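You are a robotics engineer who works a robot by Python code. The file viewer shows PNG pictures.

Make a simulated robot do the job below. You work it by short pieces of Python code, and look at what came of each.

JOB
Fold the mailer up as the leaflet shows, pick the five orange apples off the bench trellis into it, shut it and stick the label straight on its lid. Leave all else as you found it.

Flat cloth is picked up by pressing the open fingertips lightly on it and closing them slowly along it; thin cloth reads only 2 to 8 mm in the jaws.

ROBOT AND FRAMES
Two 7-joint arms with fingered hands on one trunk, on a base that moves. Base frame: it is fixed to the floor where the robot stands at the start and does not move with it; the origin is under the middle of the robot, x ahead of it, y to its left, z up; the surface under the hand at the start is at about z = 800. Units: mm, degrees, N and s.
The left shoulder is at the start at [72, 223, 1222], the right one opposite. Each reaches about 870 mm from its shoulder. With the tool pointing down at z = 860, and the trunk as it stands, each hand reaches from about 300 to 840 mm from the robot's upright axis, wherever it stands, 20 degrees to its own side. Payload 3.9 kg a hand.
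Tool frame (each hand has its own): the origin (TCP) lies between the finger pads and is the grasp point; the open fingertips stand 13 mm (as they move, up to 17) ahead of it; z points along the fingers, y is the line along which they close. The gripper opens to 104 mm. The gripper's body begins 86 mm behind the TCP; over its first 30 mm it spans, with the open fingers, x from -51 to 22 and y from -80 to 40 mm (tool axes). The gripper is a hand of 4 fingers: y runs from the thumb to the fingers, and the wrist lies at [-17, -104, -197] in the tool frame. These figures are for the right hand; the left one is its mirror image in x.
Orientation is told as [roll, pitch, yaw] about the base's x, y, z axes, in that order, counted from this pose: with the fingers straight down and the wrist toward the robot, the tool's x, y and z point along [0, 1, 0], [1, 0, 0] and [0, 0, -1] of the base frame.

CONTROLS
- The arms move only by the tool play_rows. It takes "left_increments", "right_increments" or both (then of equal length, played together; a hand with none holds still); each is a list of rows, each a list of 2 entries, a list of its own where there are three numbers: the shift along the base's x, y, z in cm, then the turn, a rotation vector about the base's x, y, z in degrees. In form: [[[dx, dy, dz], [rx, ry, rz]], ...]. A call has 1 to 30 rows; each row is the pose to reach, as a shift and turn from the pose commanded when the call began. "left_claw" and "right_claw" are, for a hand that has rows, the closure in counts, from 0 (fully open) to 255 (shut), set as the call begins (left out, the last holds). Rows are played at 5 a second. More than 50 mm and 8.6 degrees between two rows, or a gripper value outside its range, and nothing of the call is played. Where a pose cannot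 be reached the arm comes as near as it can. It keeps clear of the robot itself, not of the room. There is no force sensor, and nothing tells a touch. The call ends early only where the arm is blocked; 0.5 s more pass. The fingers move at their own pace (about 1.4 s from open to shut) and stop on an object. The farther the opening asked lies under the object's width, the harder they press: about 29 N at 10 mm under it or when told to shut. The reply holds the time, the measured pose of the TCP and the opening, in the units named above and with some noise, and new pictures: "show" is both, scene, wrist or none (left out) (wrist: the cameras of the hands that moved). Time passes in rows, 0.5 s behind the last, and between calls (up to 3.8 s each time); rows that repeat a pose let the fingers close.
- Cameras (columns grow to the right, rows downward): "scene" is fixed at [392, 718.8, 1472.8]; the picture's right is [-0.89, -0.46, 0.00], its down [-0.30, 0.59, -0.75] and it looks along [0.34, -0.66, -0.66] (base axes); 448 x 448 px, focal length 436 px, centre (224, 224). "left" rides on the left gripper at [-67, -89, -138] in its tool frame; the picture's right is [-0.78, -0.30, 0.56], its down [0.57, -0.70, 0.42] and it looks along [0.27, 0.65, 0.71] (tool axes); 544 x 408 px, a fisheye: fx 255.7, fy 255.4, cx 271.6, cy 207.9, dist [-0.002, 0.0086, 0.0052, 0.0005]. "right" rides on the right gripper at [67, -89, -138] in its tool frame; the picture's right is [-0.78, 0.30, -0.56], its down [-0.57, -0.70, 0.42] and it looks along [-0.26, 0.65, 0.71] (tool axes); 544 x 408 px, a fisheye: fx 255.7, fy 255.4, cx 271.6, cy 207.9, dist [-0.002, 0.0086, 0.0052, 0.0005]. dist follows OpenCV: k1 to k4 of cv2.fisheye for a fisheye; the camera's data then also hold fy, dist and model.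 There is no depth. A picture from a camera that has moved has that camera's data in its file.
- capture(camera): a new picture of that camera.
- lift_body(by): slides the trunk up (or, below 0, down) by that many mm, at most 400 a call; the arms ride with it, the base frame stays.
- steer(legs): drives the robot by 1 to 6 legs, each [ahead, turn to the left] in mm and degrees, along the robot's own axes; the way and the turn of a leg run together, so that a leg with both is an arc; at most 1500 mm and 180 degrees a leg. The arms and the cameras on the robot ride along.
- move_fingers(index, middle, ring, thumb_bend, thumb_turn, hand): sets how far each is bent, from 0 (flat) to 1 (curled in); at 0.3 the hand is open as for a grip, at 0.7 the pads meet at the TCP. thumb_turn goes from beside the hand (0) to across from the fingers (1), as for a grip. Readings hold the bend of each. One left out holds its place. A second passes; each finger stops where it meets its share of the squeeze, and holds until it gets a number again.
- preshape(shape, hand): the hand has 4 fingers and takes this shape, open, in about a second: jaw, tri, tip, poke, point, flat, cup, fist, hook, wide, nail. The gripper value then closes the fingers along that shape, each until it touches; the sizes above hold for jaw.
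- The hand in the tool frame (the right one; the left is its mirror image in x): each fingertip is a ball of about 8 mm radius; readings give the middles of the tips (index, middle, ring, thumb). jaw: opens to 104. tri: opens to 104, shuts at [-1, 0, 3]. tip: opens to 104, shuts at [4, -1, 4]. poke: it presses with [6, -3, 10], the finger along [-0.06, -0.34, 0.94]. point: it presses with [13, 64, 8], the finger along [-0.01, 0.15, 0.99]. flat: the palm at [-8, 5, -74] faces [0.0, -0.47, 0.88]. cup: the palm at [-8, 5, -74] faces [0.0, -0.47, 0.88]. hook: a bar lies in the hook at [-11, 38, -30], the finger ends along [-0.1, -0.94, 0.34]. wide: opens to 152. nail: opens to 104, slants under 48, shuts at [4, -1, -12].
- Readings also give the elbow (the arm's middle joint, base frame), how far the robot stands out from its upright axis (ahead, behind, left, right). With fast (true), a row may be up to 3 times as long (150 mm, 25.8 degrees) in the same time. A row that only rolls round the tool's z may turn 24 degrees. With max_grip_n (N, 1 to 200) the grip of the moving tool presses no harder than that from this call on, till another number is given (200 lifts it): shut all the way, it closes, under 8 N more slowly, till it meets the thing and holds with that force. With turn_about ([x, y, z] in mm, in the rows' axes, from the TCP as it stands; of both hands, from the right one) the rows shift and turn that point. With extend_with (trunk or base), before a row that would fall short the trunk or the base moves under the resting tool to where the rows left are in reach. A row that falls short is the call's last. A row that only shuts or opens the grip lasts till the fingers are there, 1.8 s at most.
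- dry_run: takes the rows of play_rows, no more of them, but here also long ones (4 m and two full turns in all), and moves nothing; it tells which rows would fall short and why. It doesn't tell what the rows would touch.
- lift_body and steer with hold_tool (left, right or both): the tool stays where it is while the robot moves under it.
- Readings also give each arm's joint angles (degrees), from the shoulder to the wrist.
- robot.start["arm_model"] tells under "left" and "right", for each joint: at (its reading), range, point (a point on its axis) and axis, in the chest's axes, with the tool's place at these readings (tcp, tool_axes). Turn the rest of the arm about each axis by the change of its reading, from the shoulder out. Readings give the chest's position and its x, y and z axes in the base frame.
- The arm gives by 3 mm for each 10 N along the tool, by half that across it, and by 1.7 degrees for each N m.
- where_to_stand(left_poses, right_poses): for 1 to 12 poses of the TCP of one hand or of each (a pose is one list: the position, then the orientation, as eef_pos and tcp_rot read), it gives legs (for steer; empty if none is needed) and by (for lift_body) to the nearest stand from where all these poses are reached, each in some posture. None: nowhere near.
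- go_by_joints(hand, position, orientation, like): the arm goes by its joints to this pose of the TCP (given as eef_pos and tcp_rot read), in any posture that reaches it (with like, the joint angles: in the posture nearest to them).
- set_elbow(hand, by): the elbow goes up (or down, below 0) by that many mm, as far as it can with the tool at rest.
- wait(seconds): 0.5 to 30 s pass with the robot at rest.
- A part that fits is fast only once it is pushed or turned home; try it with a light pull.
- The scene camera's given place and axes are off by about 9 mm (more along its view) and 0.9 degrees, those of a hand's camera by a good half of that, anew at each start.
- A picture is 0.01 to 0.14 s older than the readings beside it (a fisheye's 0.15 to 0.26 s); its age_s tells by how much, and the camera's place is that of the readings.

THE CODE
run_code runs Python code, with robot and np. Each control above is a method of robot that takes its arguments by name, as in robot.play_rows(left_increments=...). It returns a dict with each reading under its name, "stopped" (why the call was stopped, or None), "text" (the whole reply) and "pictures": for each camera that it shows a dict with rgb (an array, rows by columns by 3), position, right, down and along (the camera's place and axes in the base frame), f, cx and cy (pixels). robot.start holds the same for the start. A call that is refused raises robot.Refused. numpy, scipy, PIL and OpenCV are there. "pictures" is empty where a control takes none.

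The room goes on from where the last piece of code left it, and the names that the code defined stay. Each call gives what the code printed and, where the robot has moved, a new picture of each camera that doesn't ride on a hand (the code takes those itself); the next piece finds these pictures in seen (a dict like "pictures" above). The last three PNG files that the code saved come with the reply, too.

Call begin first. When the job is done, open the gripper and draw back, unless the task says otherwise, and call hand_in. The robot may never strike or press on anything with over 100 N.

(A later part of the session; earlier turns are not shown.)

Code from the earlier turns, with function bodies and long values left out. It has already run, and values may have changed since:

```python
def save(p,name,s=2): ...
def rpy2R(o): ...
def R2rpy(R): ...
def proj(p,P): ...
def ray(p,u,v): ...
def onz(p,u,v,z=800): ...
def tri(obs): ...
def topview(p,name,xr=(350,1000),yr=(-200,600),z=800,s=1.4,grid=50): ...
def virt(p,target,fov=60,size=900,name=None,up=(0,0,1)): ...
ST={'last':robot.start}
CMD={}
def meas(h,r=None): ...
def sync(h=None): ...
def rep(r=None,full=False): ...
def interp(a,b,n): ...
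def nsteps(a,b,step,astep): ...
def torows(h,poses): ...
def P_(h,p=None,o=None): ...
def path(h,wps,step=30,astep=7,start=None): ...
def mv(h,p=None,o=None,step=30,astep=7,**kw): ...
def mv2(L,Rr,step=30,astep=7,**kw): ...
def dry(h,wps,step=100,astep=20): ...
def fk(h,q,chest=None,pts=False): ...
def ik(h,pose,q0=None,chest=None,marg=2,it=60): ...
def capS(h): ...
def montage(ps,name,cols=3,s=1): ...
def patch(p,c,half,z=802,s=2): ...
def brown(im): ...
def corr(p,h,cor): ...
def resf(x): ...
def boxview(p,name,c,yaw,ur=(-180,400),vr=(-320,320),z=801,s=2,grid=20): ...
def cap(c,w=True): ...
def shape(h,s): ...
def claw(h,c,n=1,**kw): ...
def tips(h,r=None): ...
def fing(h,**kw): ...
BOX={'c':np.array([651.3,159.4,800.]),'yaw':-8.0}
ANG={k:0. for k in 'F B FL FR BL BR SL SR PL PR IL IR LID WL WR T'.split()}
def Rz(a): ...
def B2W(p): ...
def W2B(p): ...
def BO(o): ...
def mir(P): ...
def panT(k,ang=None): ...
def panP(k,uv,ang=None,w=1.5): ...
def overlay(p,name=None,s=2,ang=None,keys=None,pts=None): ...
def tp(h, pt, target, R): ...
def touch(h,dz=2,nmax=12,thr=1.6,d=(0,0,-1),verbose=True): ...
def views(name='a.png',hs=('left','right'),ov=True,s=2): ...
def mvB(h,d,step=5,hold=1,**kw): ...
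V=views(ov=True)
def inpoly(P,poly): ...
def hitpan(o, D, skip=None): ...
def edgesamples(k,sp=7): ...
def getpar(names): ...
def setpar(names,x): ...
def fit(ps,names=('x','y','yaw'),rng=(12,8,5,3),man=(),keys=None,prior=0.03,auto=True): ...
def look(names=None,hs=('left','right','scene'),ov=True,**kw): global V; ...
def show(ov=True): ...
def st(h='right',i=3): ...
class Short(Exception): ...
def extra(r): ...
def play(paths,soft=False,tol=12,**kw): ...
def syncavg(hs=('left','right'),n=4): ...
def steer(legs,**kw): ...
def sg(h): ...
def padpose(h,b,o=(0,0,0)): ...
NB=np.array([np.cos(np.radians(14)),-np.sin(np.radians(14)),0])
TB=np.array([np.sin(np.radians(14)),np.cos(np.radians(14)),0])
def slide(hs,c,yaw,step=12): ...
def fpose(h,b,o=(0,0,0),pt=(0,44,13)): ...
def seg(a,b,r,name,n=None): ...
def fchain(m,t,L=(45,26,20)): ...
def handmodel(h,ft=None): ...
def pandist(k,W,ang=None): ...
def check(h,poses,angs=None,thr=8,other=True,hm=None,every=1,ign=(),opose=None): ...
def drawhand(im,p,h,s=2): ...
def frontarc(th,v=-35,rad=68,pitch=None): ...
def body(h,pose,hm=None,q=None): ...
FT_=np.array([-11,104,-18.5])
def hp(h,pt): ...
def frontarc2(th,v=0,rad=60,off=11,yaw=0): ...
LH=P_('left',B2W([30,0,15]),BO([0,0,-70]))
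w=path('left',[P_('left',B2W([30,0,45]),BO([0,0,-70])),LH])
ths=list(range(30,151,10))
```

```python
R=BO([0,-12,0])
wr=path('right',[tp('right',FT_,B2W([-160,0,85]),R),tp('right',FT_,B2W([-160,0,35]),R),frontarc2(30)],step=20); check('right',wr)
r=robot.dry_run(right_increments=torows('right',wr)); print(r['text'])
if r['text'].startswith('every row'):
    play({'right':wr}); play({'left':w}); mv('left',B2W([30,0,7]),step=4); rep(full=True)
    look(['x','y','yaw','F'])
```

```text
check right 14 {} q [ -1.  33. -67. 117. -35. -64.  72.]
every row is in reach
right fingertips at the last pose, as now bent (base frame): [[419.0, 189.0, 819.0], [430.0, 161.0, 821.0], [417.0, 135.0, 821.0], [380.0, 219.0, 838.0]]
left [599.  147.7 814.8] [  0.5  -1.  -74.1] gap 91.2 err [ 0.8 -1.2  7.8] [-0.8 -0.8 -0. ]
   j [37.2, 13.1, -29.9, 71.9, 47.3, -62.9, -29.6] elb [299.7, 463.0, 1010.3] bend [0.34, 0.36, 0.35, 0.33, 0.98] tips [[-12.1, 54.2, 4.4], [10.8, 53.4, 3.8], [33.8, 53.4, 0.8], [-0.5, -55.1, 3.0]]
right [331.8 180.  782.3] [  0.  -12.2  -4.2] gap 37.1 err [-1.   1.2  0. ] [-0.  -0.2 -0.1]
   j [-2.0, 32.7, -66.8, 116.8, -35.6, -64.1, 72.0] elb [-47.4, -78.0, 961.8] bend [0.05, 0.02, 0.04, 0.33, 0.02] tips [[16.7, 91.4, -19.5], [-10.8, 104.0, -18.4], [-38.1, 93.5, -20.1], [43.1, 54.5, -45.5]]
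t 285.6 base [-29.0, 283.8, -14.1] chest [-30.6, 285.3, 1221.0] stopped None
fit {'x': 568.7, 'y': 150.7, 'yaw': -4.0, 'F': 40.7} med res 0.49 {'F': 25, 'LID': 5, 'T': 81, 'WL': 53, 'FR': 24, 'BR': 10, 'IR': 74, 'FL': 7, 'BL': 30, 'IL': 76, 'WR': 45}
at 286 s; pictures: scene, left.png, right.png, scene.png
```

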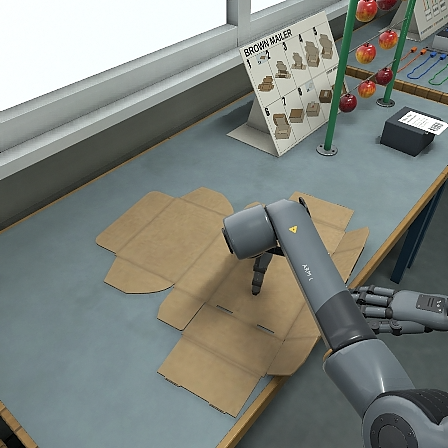

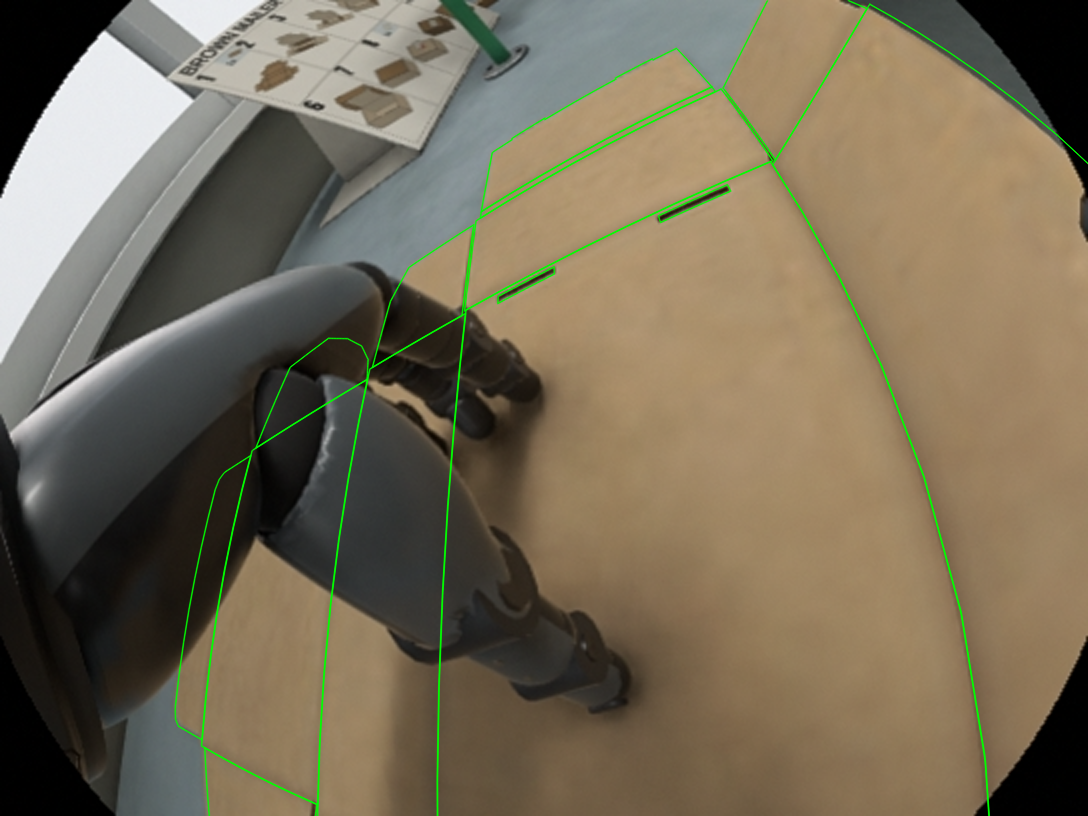

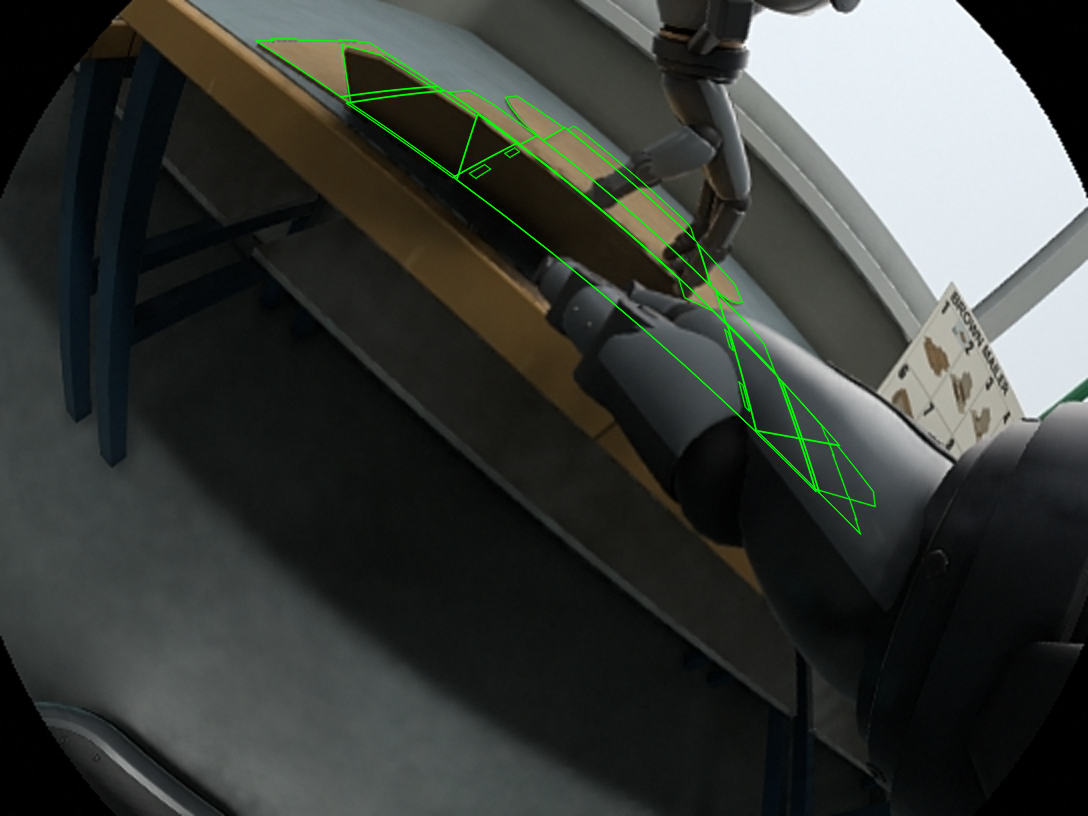

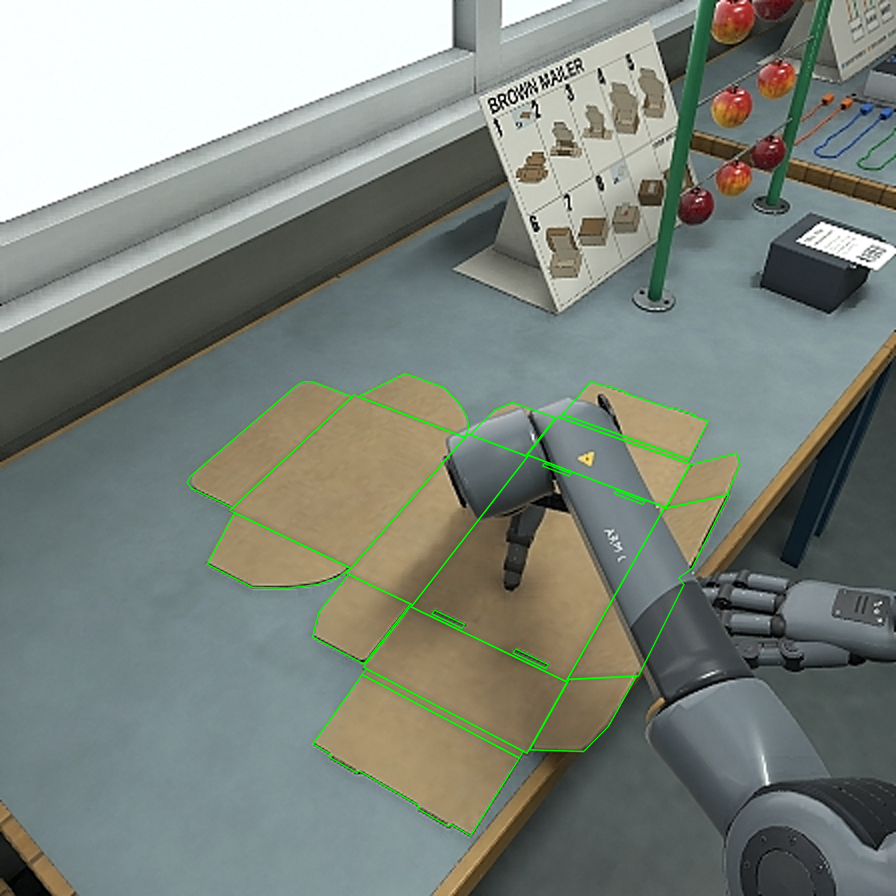

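```python
play({'right':[frontarc2(t) for t in range(38,136,8)]+[frontarc2(135)]}); st('right',1)
Vp={h:cap(h,False) for h in ['left','scene']}
play({'right':[frontarc2(t) for t in range(125,59,-10)]})
ANG['F']=130; fit(list(Vp.values()),['x','y','yaw','F'],rng=(20,12,8,5,3)); overlay(Vp['left'],'a.png')
ANG['F']=85
look(['x','y','yaw','F'],rng=(20,12,8,5,3),hs=('left','right','scene')); overlay(Vp['left'],'a.png',ang={**ANG,'F':130});
```

```text
cmd [-151.4   11.    36.8] err [-4.6  1.6  2. ] tipB [-55.2   1.3  50. ] [-11.2, 100.5, -14.0] [0.1, 1.6, -4.1]
fit {'x': 568.7, 'y': 150.9, 'yaw': -4.0, 'F': 129.4} med res 0.47 {'base': 19, 'F': 18, 'LID': 3, 'T': 54, 'WL': 34, 'FR': 28, 'BR': 10, 'SR': 18, 'IR': 69, 'FL': 11, 'BL': 17, 'SL': 11, 'IL': 40, 'WR': 30}
fit {'x': 568.7, 'y': 150.3, 'yaw': -4.0, 'F': 85.1} med res 0.5 {'F': 13, 'LID': 5, 'T': 78, 'WL': 54, 'FR': 11, 'BR': 10, 'IR': 70, 'SL': 3, 'IL': 70, 'WR': 44, 'base': 6, 'BL': 17, 'SR': 11}
at 293 s; pictures: scene, right.png, scene.png, a.png
```

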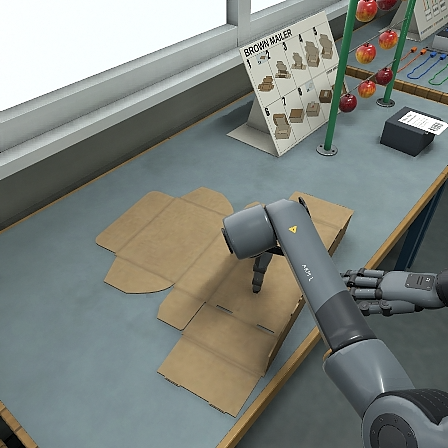

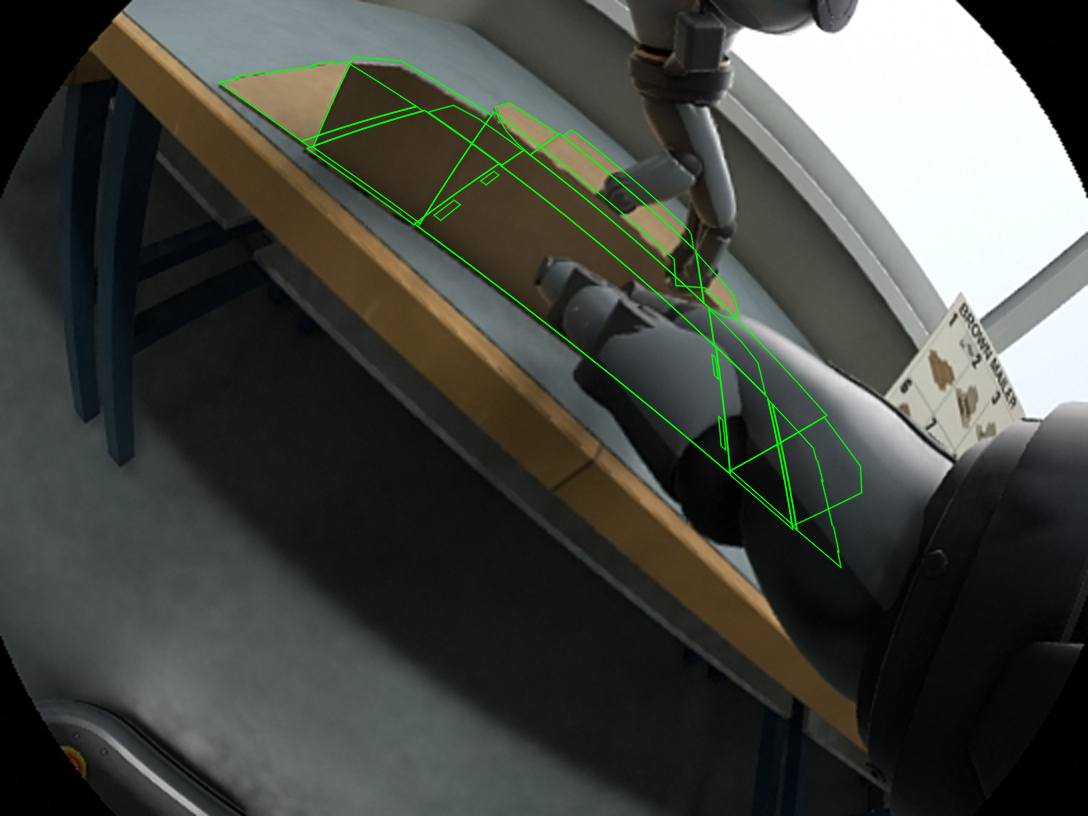

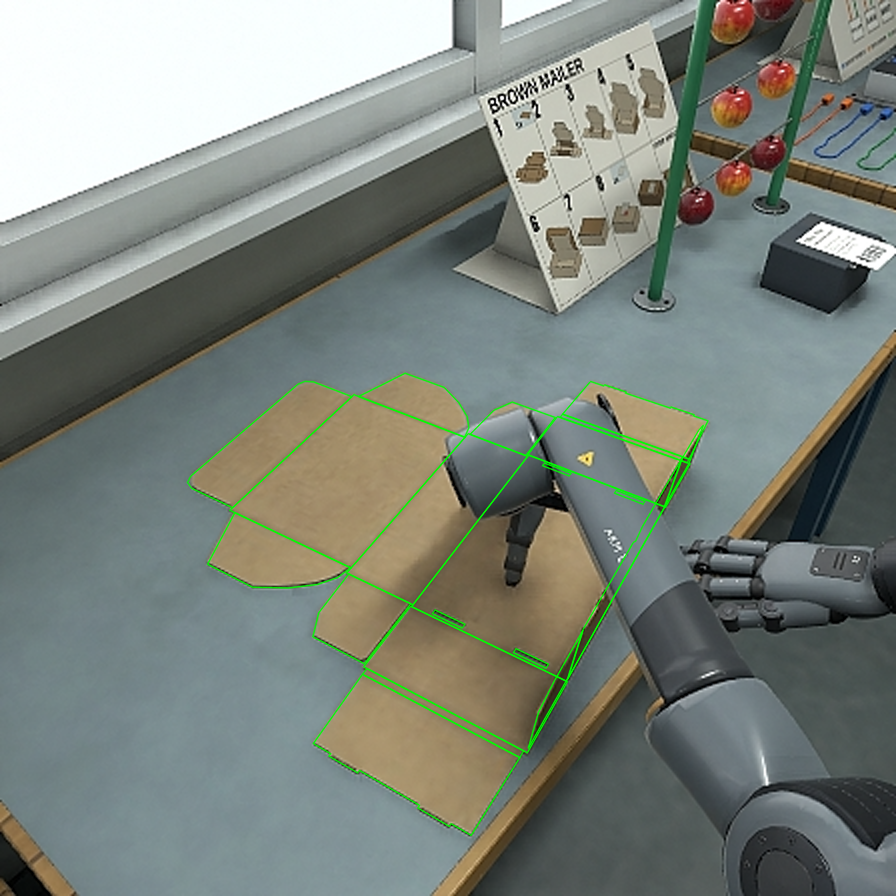

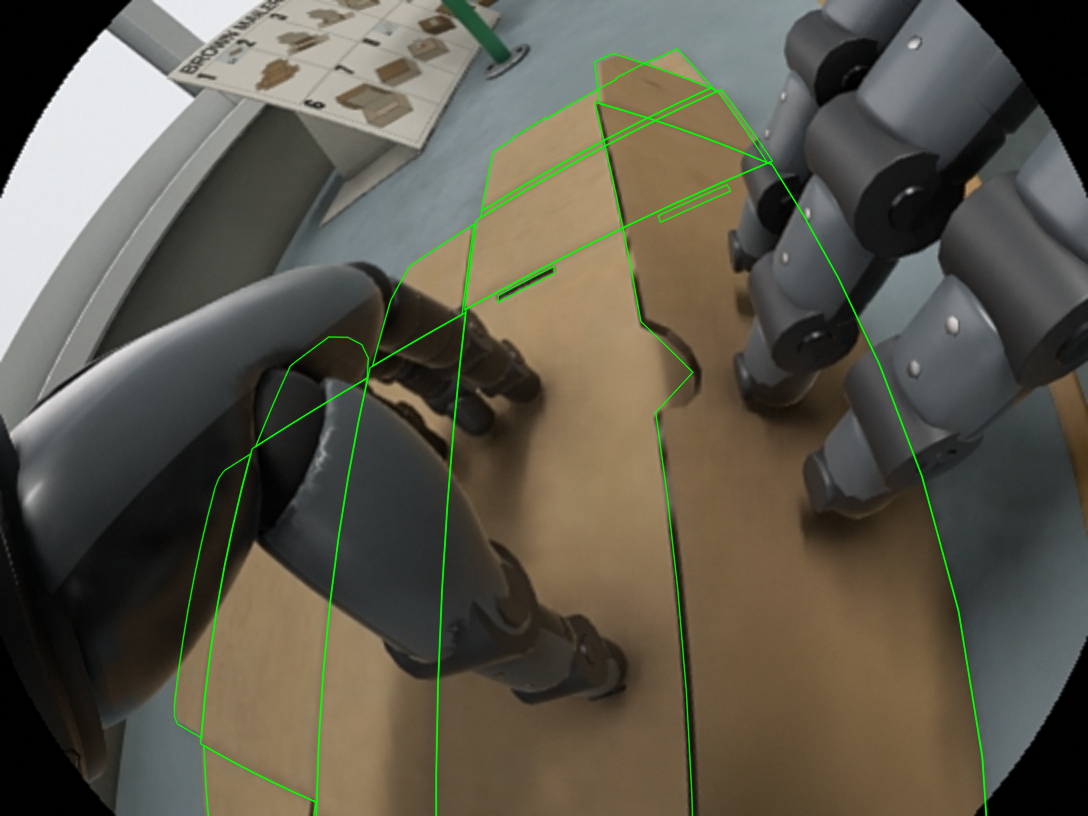

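```python
play({'right':[frontarc2(t) for t in [70,80,90,100,110,120,128,135,139,139]]}); st('right',1)
Vp={h:cap(h,False) for h in ['left','scene']}
play({'right':[frontarc2(t) for t in range(125,59,-10)]})
ANG['F']=133; fit(list(Vp.values()),['x','y','yaw','F'],rng=(8,5,3))
ANG['F']=88
w=path('right',[tp('right',FT_,B2W([-140,-120,130]),BO([0,-5,10]))]); check('right',w); play({'right':w})
look(['x','y','yaw','F'],rng=(12,8,5,3))
```

```text
cmd [-148.2   11.    35.8] err [-1.6 -0.2  2.7] tipB [-48.6   0.3  49.5] [-10.6, 100.6, -15.1] [0.2, 2.3, -3.9]
fit {'x': 567.2, 'y': 151.4, 'yaw': -4.2, 'F': 136.0} med res 0.49 {'base': 21, 'F': 19, 'LID': 3, 'T': 54, 'WL': 34, 'FR': 26, 'BR': 10, 'SR': 18, 'IR': 68, 'FL': 11, 'BL': 17, 'SL': 11, 'IL': 40, 'WR': 30}
check right 6 {} q [-28. -18. -22. 142.  -8. -81. -25.]
fit {'x': 568.4, 'y': 150.8, 'yaw': -4.0, 'F': 91.8} med res 0.48 {'F': 24, 'LID': 4, 'T': 77, 'WL': 57, 'FR': 8, 'BR': 10, 'IR': 84, 'FL': 2, 'BL': 33, 'IL': 70, 'SR': 14, 'WR': 43, 'base': 14, 'SL': 2}
at 299 s; pictures: scene, left.png, right.png, scene.png
```

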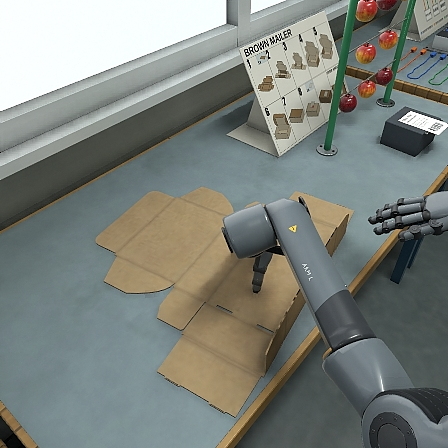

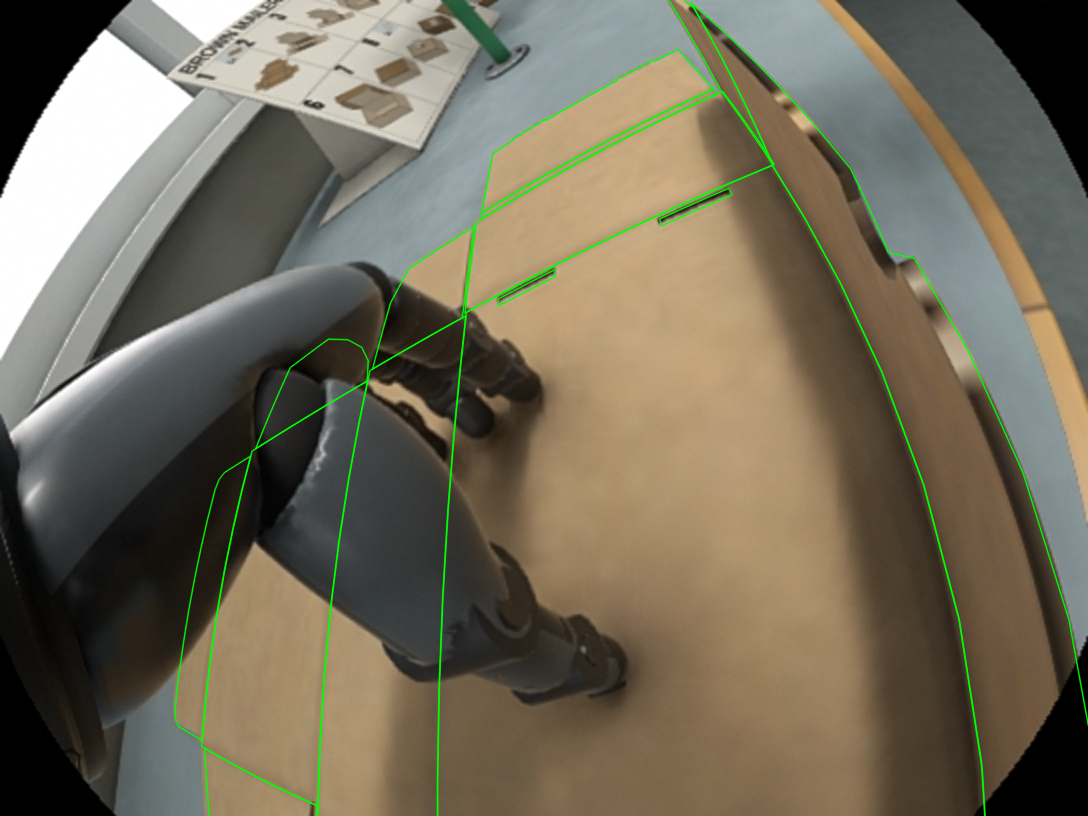

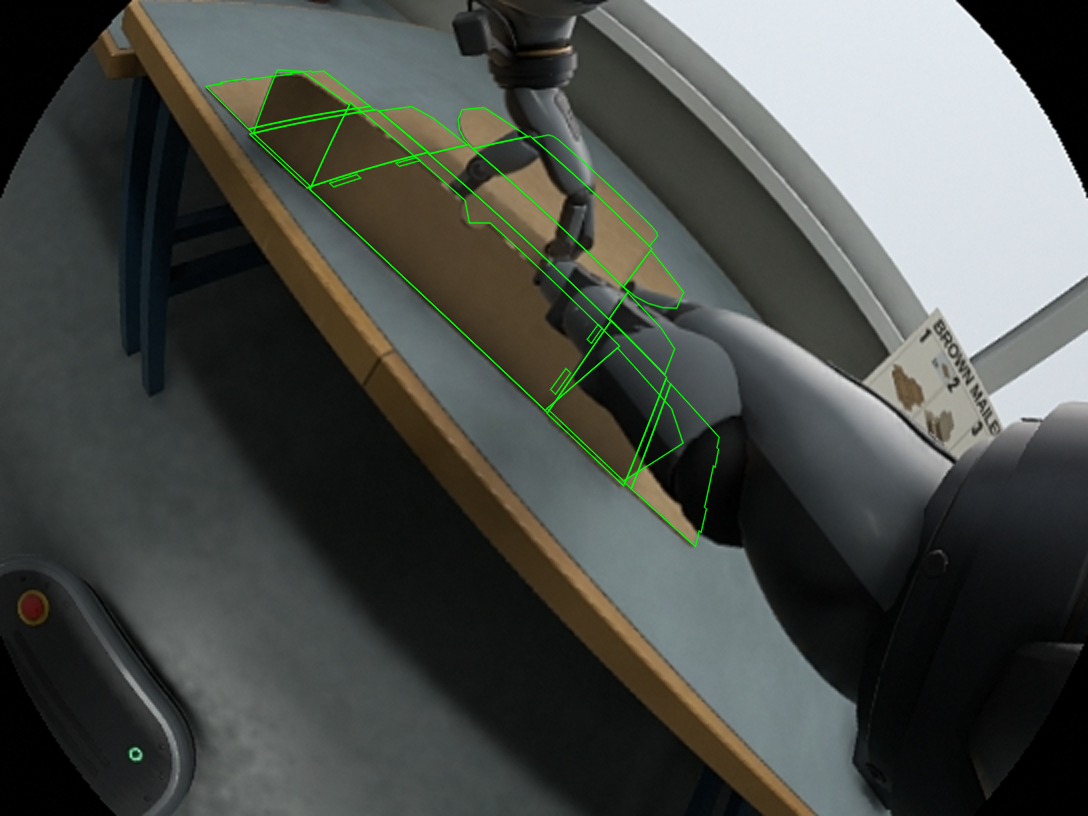

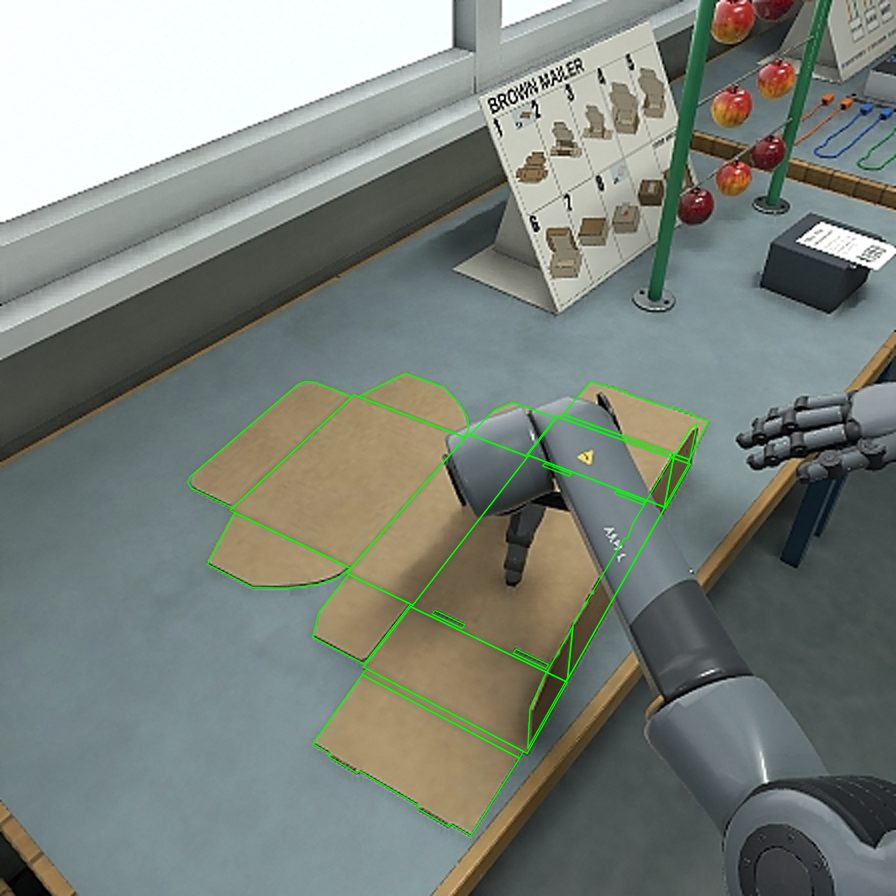

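```python
mvB('left',[0,0,30],step=10)
w=path('left',[P_('left',B2W([30,40,130]),BO([0,0,-70])),P_('left',B2W([20,300,150]),BO([0,0,-50]))]); check('left',w); play({'left':w})
mvB('right',[20,0,50]); shape('right','jaw'); claw('right',120,1)
w=path('right',[P_('right',B2W([-80,-45,125]),BO([0,0,0])),P_('right',B2W([-80,-45,60]),BO([0,0,0]))],step=20); check('right',w); play({'right':w})
look(['x','y','yaw','F']); rep(full=True)
```

```text
check left 13 {} q [ 17.  38.   2. 105.  58. -85. -22.]
.. ["right hand out of reach, approached as far as the arm can: row 4 (row 4: the arm would meet the robot's body; short by 4.0 mm and 0.0 degrees)"]
!! None
left [610.3 448.5 950.4] [  0.   -0.2 -54.4] gap 91.4 err [ 0.8 -0.1  0.4] [-0.2 -0.1 -0.4]
   j [17.1, 37.7, 1.9, 105.1, 57.6, -85.0, -22.8] elb [243.9, 623.2, 1016.0] bend [0.34, 0.35, 0.35, 0.35, 0.98] tips [[-12.1, 54.2, 4.4], [10.5, 53.6, 3.9], [33.8, 53.4, 0.8], [0.1, -54.9, 2.7]]
right [320.6  42.  915.8] [ 0.2 -4.8  6.1] gap 37.0 err [0. 0. 0.] [0. 0. 0.]
   j [-23.8, -7.0, -23.2, 143.8, -4.9, -83.1, -13.9] elb [-88.4, 122.0, 948.8] bend [0.05, 0.02, 0.04, 0.33, 0.02] tips [[16.7, 91.4, -19.5], [-10.5, 103.8, -17.9], [-38.1, 93.5, -20.1], [43.1, 54.5, -45.5]]
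t 306.2 base [-29.0, 283.8, -14.1] chest [-29.7, 284.8, 1221.5] stopped None
Traceback (most recent call last):
  File "code43", line 4, in <module>
    mvB('right',[20,0,50]); shape('right','jaw'); claw('right',120,1)
    ~~~^^^^^^^^^^^^^^^^^^^
  File "code18", line 3, in mvB
    p=CMD[h][0]+Rz(BOX['yaw'])@np.array(d,float); w=path(h,[(p,CMD[h][1])],step); return play({h:w+[w[-1]]*hold},**kw)
                                                                                         ~~~~^^^^^^^^^^^^^^^^^^^^^^^^^
  File "code27", line 15, in play
    rep(full=True); raise Short()
                    ^^^^^^^^^^^^^
Short
at 306 s; pictures: scene
```

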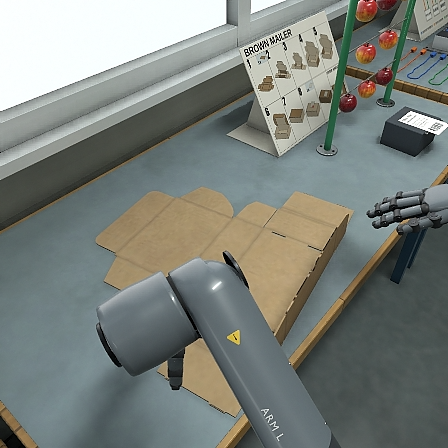

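```python
def play(paths,soft=False,tol=12,dryrun=True,**kw):
    n=max(len(v) for v in paths.values())
    paths={h:list(v)+[v[-1]]*(n-len(v)) for h,v in paths.items()}
    for i in range(0,n,30):
        a={h+'_increments':torows(h,v[i:i+30]) for h,v in paths.items()}
        if dryrun:
            d=robot.dry_run(**a)
            if not d['text'].startswith('every row'):
                print('DRY',i,d['text'][:900])
                if soft: return False
                raise Short()
        r=robot.play_rows(**a,**kw); ST['last']=r; ex=extra(r)
        if ex: print('..',ex)
        if r['stopped'] or 'short' in r['text']:
            print('!!',r['stopped'])
            ST['last']=robot.wait(seconds=1)
            for h in paths: sync(h)
            if soft: return False
            rep(full=True); raise Short()
        for h,v in paths.items(): CMD[h]=v[i:i+30][-1]
        for h in CMD:
            if np.linalg.norm(meas(h)[0]-CMD[h][0])>tol:
                print('!! off',h); rep(full=True); raise Short()
    return True
def go(h,wps,step=25,astep=7,chk=True,**kw):
    w=path(h,wps,step,astep)
    if chk: check(h,w)
    return play({h:w},**kw)
def PB(h,b,o=None): return P_(h,B2W(b),None if o is None else BO(o))
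go('right',[PB('right',[-150,-130,130],[0,0,10]),PB('right',[-80,-45,140],[0,0,0])])
shape('right','jaw'); claw('right',120,1); syncavg(n=3)
go('right',[PB('right',[-80,-45,60],[0,0,0])],step=20)
look(['x','y','yaw','F']); rep(full=True)
```

```text
check right 9 {} q [ 12. -17. -21. 109. -19. -89.   8.]
check right 5 {} q [ 15.  14. -38. 107.  -0. -79.  36.]
fit {'x': 567.7, 'y': 150.6, 'yaw': -4.1, 'F': 91.7} med res 0.49 {'base': 48, 'F': 47, 'LID': 5, 'T': 113, 'BL': 34, 'SL': 19, 'IL': 87, 'WL': 49, 'FR': 11, 'BR': 36, 'SR': 13, 'IR': 70, 'WR': 69, 'FL': 6}
left [610.3 448.6 950.8] [  0.   -0.2 -54.4] gap 91.4 err [-0.1 -0.   0. ] [-0. -0. -0.]
   j [17.1, 37.8, 1.9, 105.1, 57.6, -85.0, -22.8] elb [243.9, 623.2, 1016.0] bend [0.34, 0.35, 0.35, 0.35, 0.98] tips [[-12.1, 54.2, 4.4], [10.5, 53.6, 3.9], [33.8, 53.4, 0.8], [0.1, -54.9, 2.7]]
right [486.9 110.3 860.1] [-0.1  0.  -4.4] gap 55.0 err [ 1.4 -1.2  0.1] [-0.1  0.  -0.4]
   j [14.9, 14.2, -38.3, 107.1, -0.8, -78.4, 36.4] elb [72.4, -19.7, 953.8] bend [0.49, 0.49, 0.49, 0.49, 1.0] tips [[10.0, 35.1, 4.0], [-10.4, 35.2, 4.0], [-32.6, 36.0, 0.1], [-0.9, -36.0, 2.6]]
t 314.5 base [-29.0, 283.8, -14.1] chest [-29.7, 284.7, 1221.5] stopped None
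at 314 s; pictures: scene, left.png, right.png, scene.png
```

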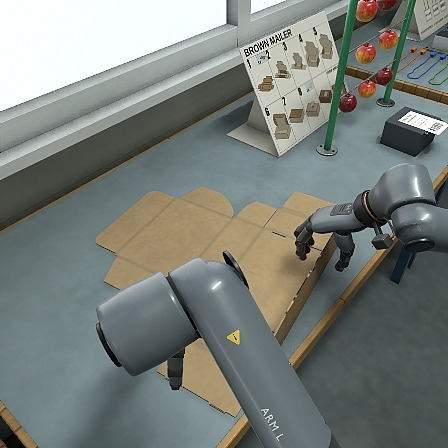

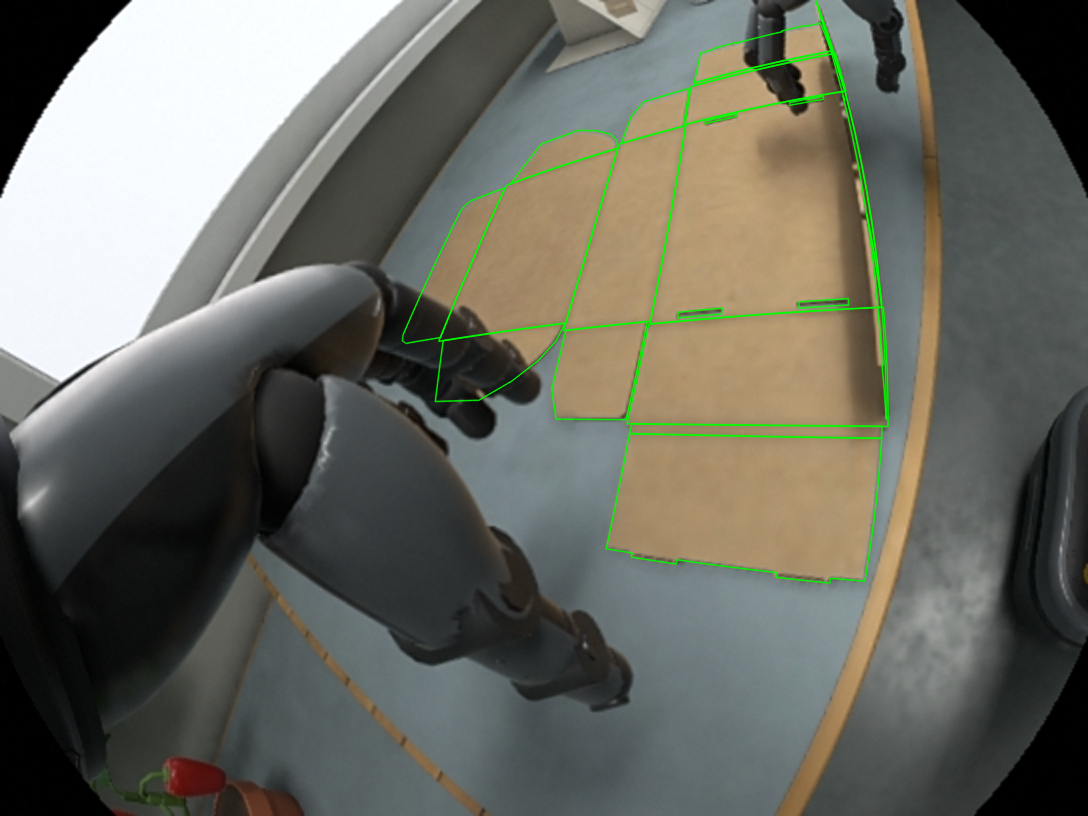

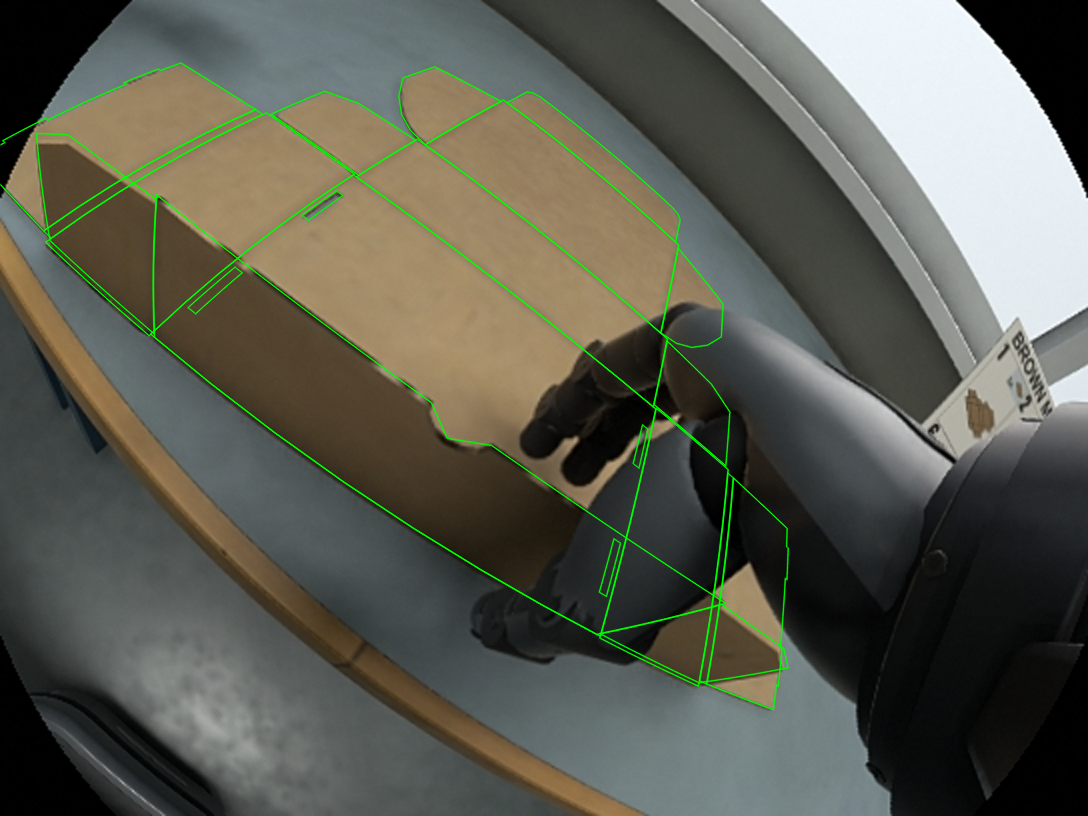

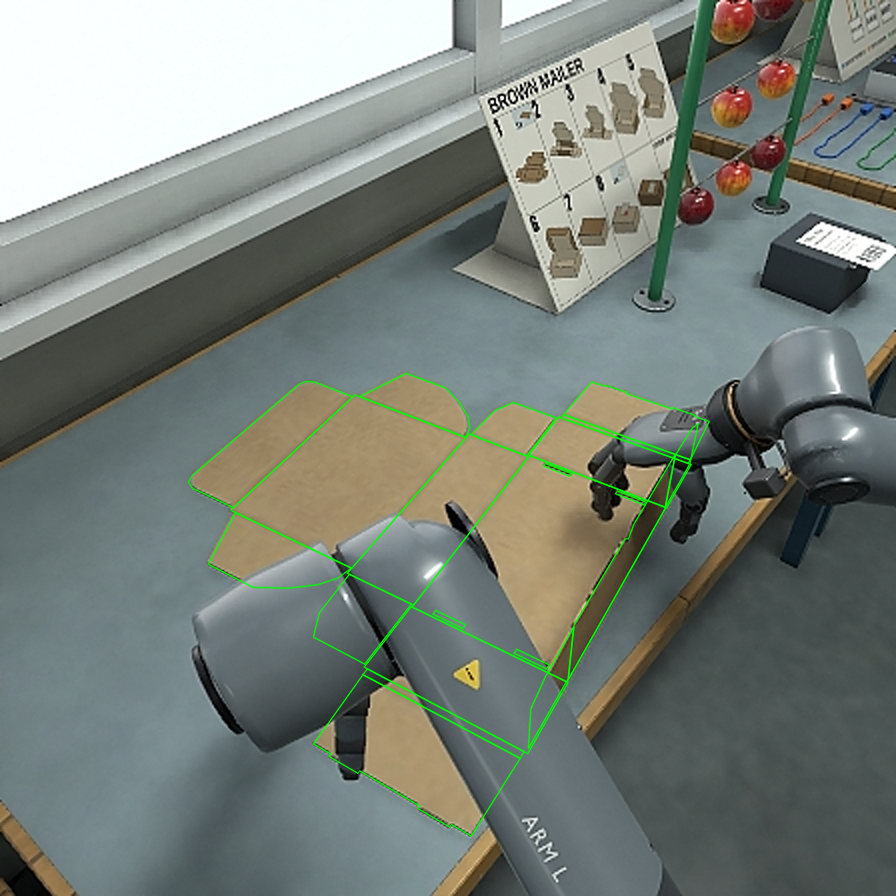

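```python
def frame2(a_t,b_t,a_w,b_w):
    def F(a,b):
        a=np.array(a,float);a/=np.linalg.norm(a);b=np.array(b,float);b=b-a*(a@b);b/=np.linalg.norm(b);return np.c_[a,b,np.cross(a,b)]
    return F(a_w,b_w)@F(a_t,b_t).T
DT=np.array([0,0.78,0.624]); NT_=np.array([0,-0.624,0.78])
def lidang(th,s):
    M=np.clip(th/44.,0,1); return 44*M*(245/230)*s/(s+75)-3*np.cos(np.radians(th+20))
def pusher(th,s,v=45,alpha=0,tip=(11,76,0),gam=None,roll=None):
    a={**ANG,'B':th,'LID':lidang(th,s) if gam is None else gam}
    c=panP('LID',[159.5+s,v],a,w=-8)[0]; ph=np.radians(a['B']+a['LID'] if roll is None else roll)
    nw=np.array([-np.sin(ph),0,np.cos(ph)]); al=np.radians(alpha)
    d=np.array([0,-1,0])*np.cos(al)+nw*np.sin(al)
    R=Rz(BOX['yaw'])@frame2(DT,NT_,d,nw)
    return tp('left',tip,c,R),a
sched=[(20,90,-8),(35,100,-5),(50,110,0),(65,120,0),(80,120,0),(95,115,0),(110,95,0),(120,75,0),(130,55,0),(136,45,0)]
sv=(BOX['c'].copy(),BOX['yaw'])
for yaw,n_,dz in [(0,-30,0),(10,-30,0),(10,10,0),(10,-30,-100),(20,-30,0)]:
    BOX['c']=np.array([575,160,800.]);BOX['yaw']=yaw
    ch=(n_*NB+268*TB+[0,0,1221+dz],Rz(-14)); q=np.array(ST['last']['left_joint angles']); out=[]
    for th,s,al in sched[::-1]:
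        q,e=ik('left',pusher(th,s,alpha=al)[0],q,ch,it=150); out.append(round(e))
    print(yaw,n_,dz,out[::-1],np.round(q))
    q2,e=ik('right',PB('right',[-120,-45,48],[0,-15,0]),None,ch,it=150); print('  pinch',round(e),np.round(q2))
    q2,e=ik('right',PB('right',[0,-255,15],[0,0,25]),None,ch,it=150); print('  hold',round(e),np.round(q2))
BOX['c'],BOX['yaw']=sv
```

```text
0 -30 0 [76, 48, 20, 0, 0, 0, 0, 0, 0, 0] [ 48.  17.  29.  27.  89. -91.  50.]
  pinch 0 [ -9.  24. -47. 124. -23. -59.  43.]
  hold 0 [ 20.  38. -24.  93.  51. -59. -14.]
10 -30 0 [38, 9, 0, 0, 0, 0, 0, 0, 0, 0] [ 46.  18.  33.  26.  89. -89.  46.]
  pinch 0 [ -8.  29. -42. 126.  -7. -52.  30.]
  hold 0 [ 32.  35. -27.  78.  62. -60. -30.]
10 10 0 [13, 0, 0, 0, 0, 0, 0, 0, 0, 0] [ 44.  18.  33.  27.  89. -92.  45.]
  pinch 0 [-14.  31. -44. 130. -13. -51.  32.]
  hold 0 [ 24.  38. -26.  89.  60. -60. -25.]
10 -30 -100 [0, 0, 0, 0, 0, 0, 0, 0, 0, 0] [ 49.  24.  17.  30. 104. -87.  54.]
  pinch 0 [ -1.  27. -38. 138.  -0. -71.  26.]
  hold 0 [ 34.  36. -19.  88.  60. -74. -24.]
20 -30 0 [0, 0, 0, 0, 0, 0, 0, 0, 0, 0] [ 38.  21.  21.  32. 105. -82.  44.]
  pinch 0 [ -4.  35. -37. 125.  12. -48.  17.]
  hold 0 [ 45.  29. -30.  57.  71. -62. -47.]
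at 314 s; pictures: none, as the robot has not moved
```

```python
claw('right',255,3,max_grip_n=20); rep(full=True)
slide(['right'],[580,160],12,step=8)
look(['x','y','yaw','F'],rng=(20,12,8,5,3)); rep()
```

```text
left [610.4 448.6 950.7] [  0.   -0.2 -54.4] gap 91.4 err [ 0.  -0.  -0.1] [-0. -0. -0.]
   j [17.1, 37.8, 1.9, 105.1, 57.6, -85.0, -22.8] elb [243.9, 623.2, 1016.0] bend [0.34, 0.35, 0.35, 0.35, 0.98] tips [[-12.1, 54.2, 4.4], [10.5, 53.6, 3.9], [33.8, 53.4, 0.8], [0.1, -54.9, 2.7]]
right [487.  110.6 860. ] [-0.3 -0.1 -4.3] gap 0.1 err [ 1.5 -0.9  0. ] [-0.3 -0.1 -0.3]
   j [14.9, 14.2, -38.4, 107.1, -0.8, -78.3, 36.3] elb [72.4, -19.7, 953.8] bend [0.7, 0.71, 0.71, 0.68, 1.0] tips [[7.1, 3.5, 4.2], [-11.1, 3.8, 2.7], [-30.7, 3.2, 0.5], [-0.4, -10.5, 2.6]]
t 317.1 base [-29.0, 283.8, -14.1] chest [-29.6, 284.8, 1221.5] stopped None
fit {'x': 585.9, 'y': 148.8, 'yaw': 3.1, 'F': 91.8} med res 0.49 {'F': 43, 'LID': 5, 'T': 105, 'FL': 30, 'BL': 34, 'SL': 14, 'IL': 78, 'WL': 50, 'BR': 36, 'IR': 68, 'WR': 59, 'base': 35, 'FR': 12, 'SR': 10}
left [609.9 448.3 950.7] [  0.   -0.2 -54.4] gap 91.4 err [-0.5 -0.3 -0.1] [-0. -0. -0.]
right [513.9 100.  860.4] [ 0.1  0.  11.9] gap 0.1 err [2.  0.4 0.4] [ 0.1  0.  -0.2]
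t 319.4 base [-29.0, 283.8, -14.1] chest [-28.8, 284.3, 1221.6] stopped None
at 319 s; pictures: scene, left.png, right.png, scene.png
```

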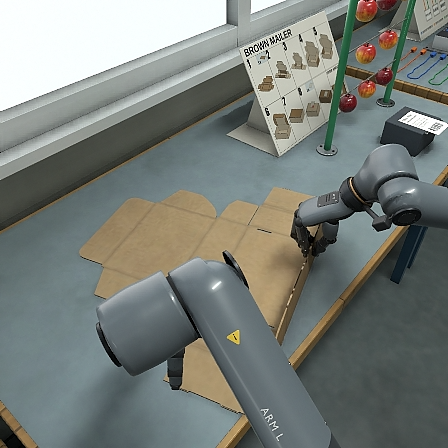

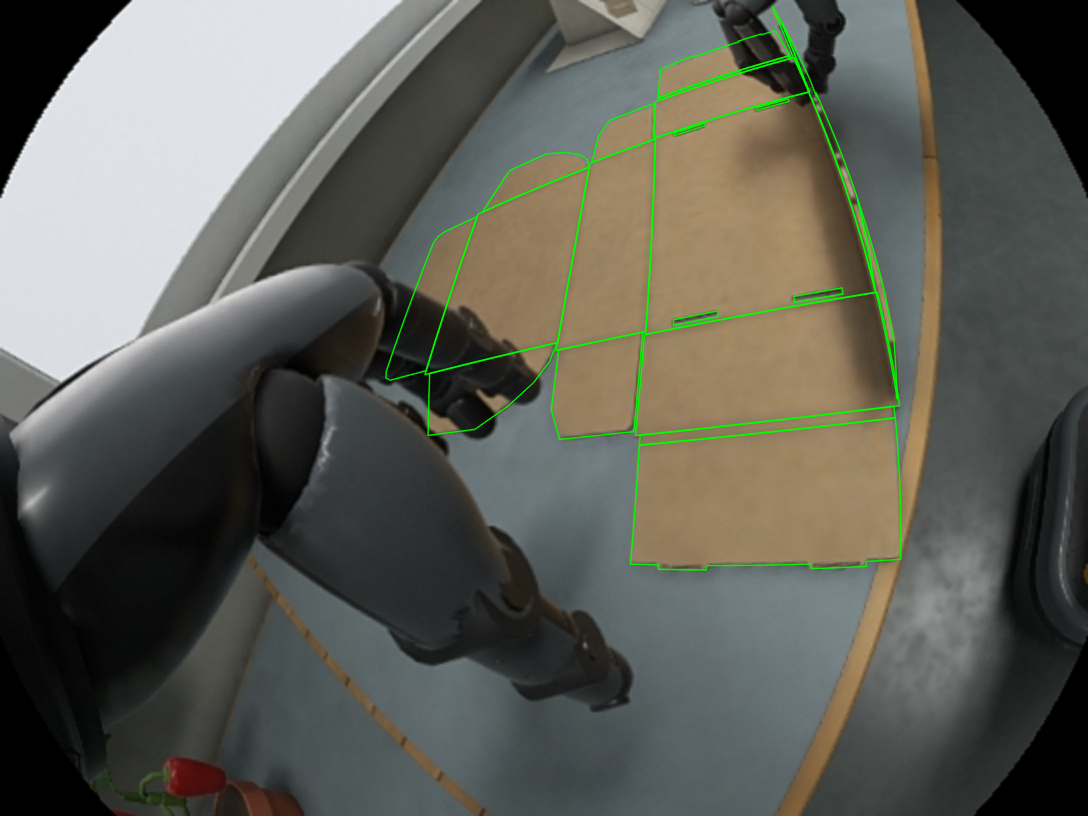

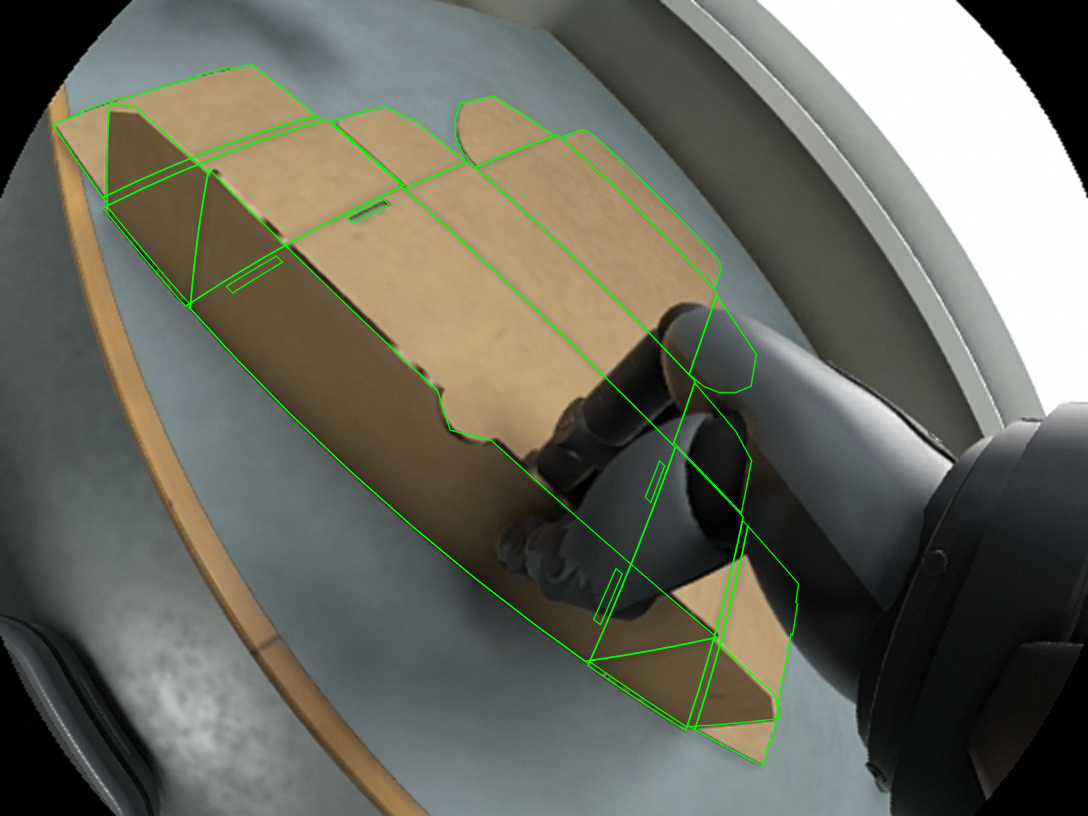

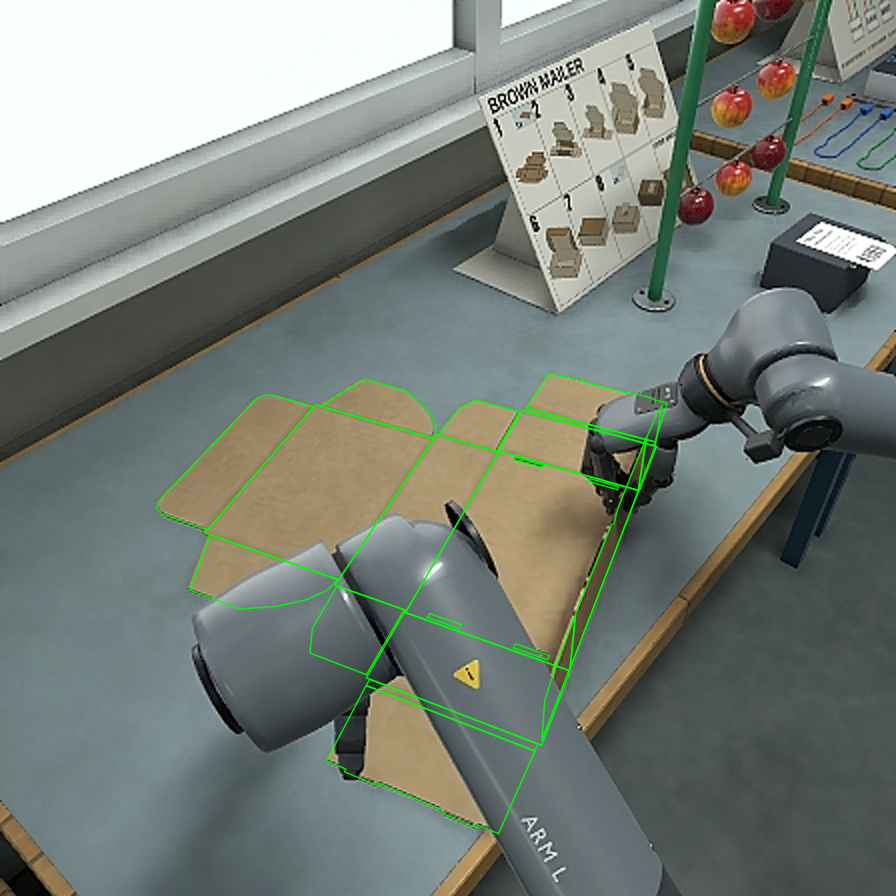

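```python
slide(['right'],[582,160],13,step=8)
look(['x','y','yaw','F'],rng=(20,12,8,5,3),hs=('right','scene'))
mv('right',None,BO([0,0,1]),astep=3)
look(['x','y','yaw','F'],rng=(12,8,5,3)); print(W2B(meas('right')[0]))
shape('left','flat'); r=fing('left',index=0.2,middle=0.2,ring=0.2); print(r['left_fingertips'])
```

```text
fit {'x': 585.8, 'y': 155.3, 'yaw': 9.9, 'F': 105.2} med res 0.49 {'base': 22, 'F': 21, 'LID': 4, 'T': 86, 'FL': 8, 'BL': 17, 'SL': 10, 'IL': 57, 'WL': 38, 'FR': 8, 'SR': 6, 'IR': 48, 'BR': 18, 'WR': 30}
fit {'x': 587.0, 'y': 155.4, 'yaw': 8.9, 'F': 91.7} med res 0.5 {'F': 47, 'LID': 5, 'T': 101, 'FL': 15, 'BL': 34, 'SL': 8, 'IL': 87, 'WL': 54, 'FR': 7, 'BR': 36, 'IR': 68, 'WR': 65, 'base': 23}
[-77.2 -44.3  58.9]
[[-14.5, 75.3, -5.1], [11.2, 77.9, 0.7], [36.5, 73.9, -5.9], [-41.2, 55.6, -46.7]]
at 325 s; pictures: scene, left.png, right.png, scene.png
```

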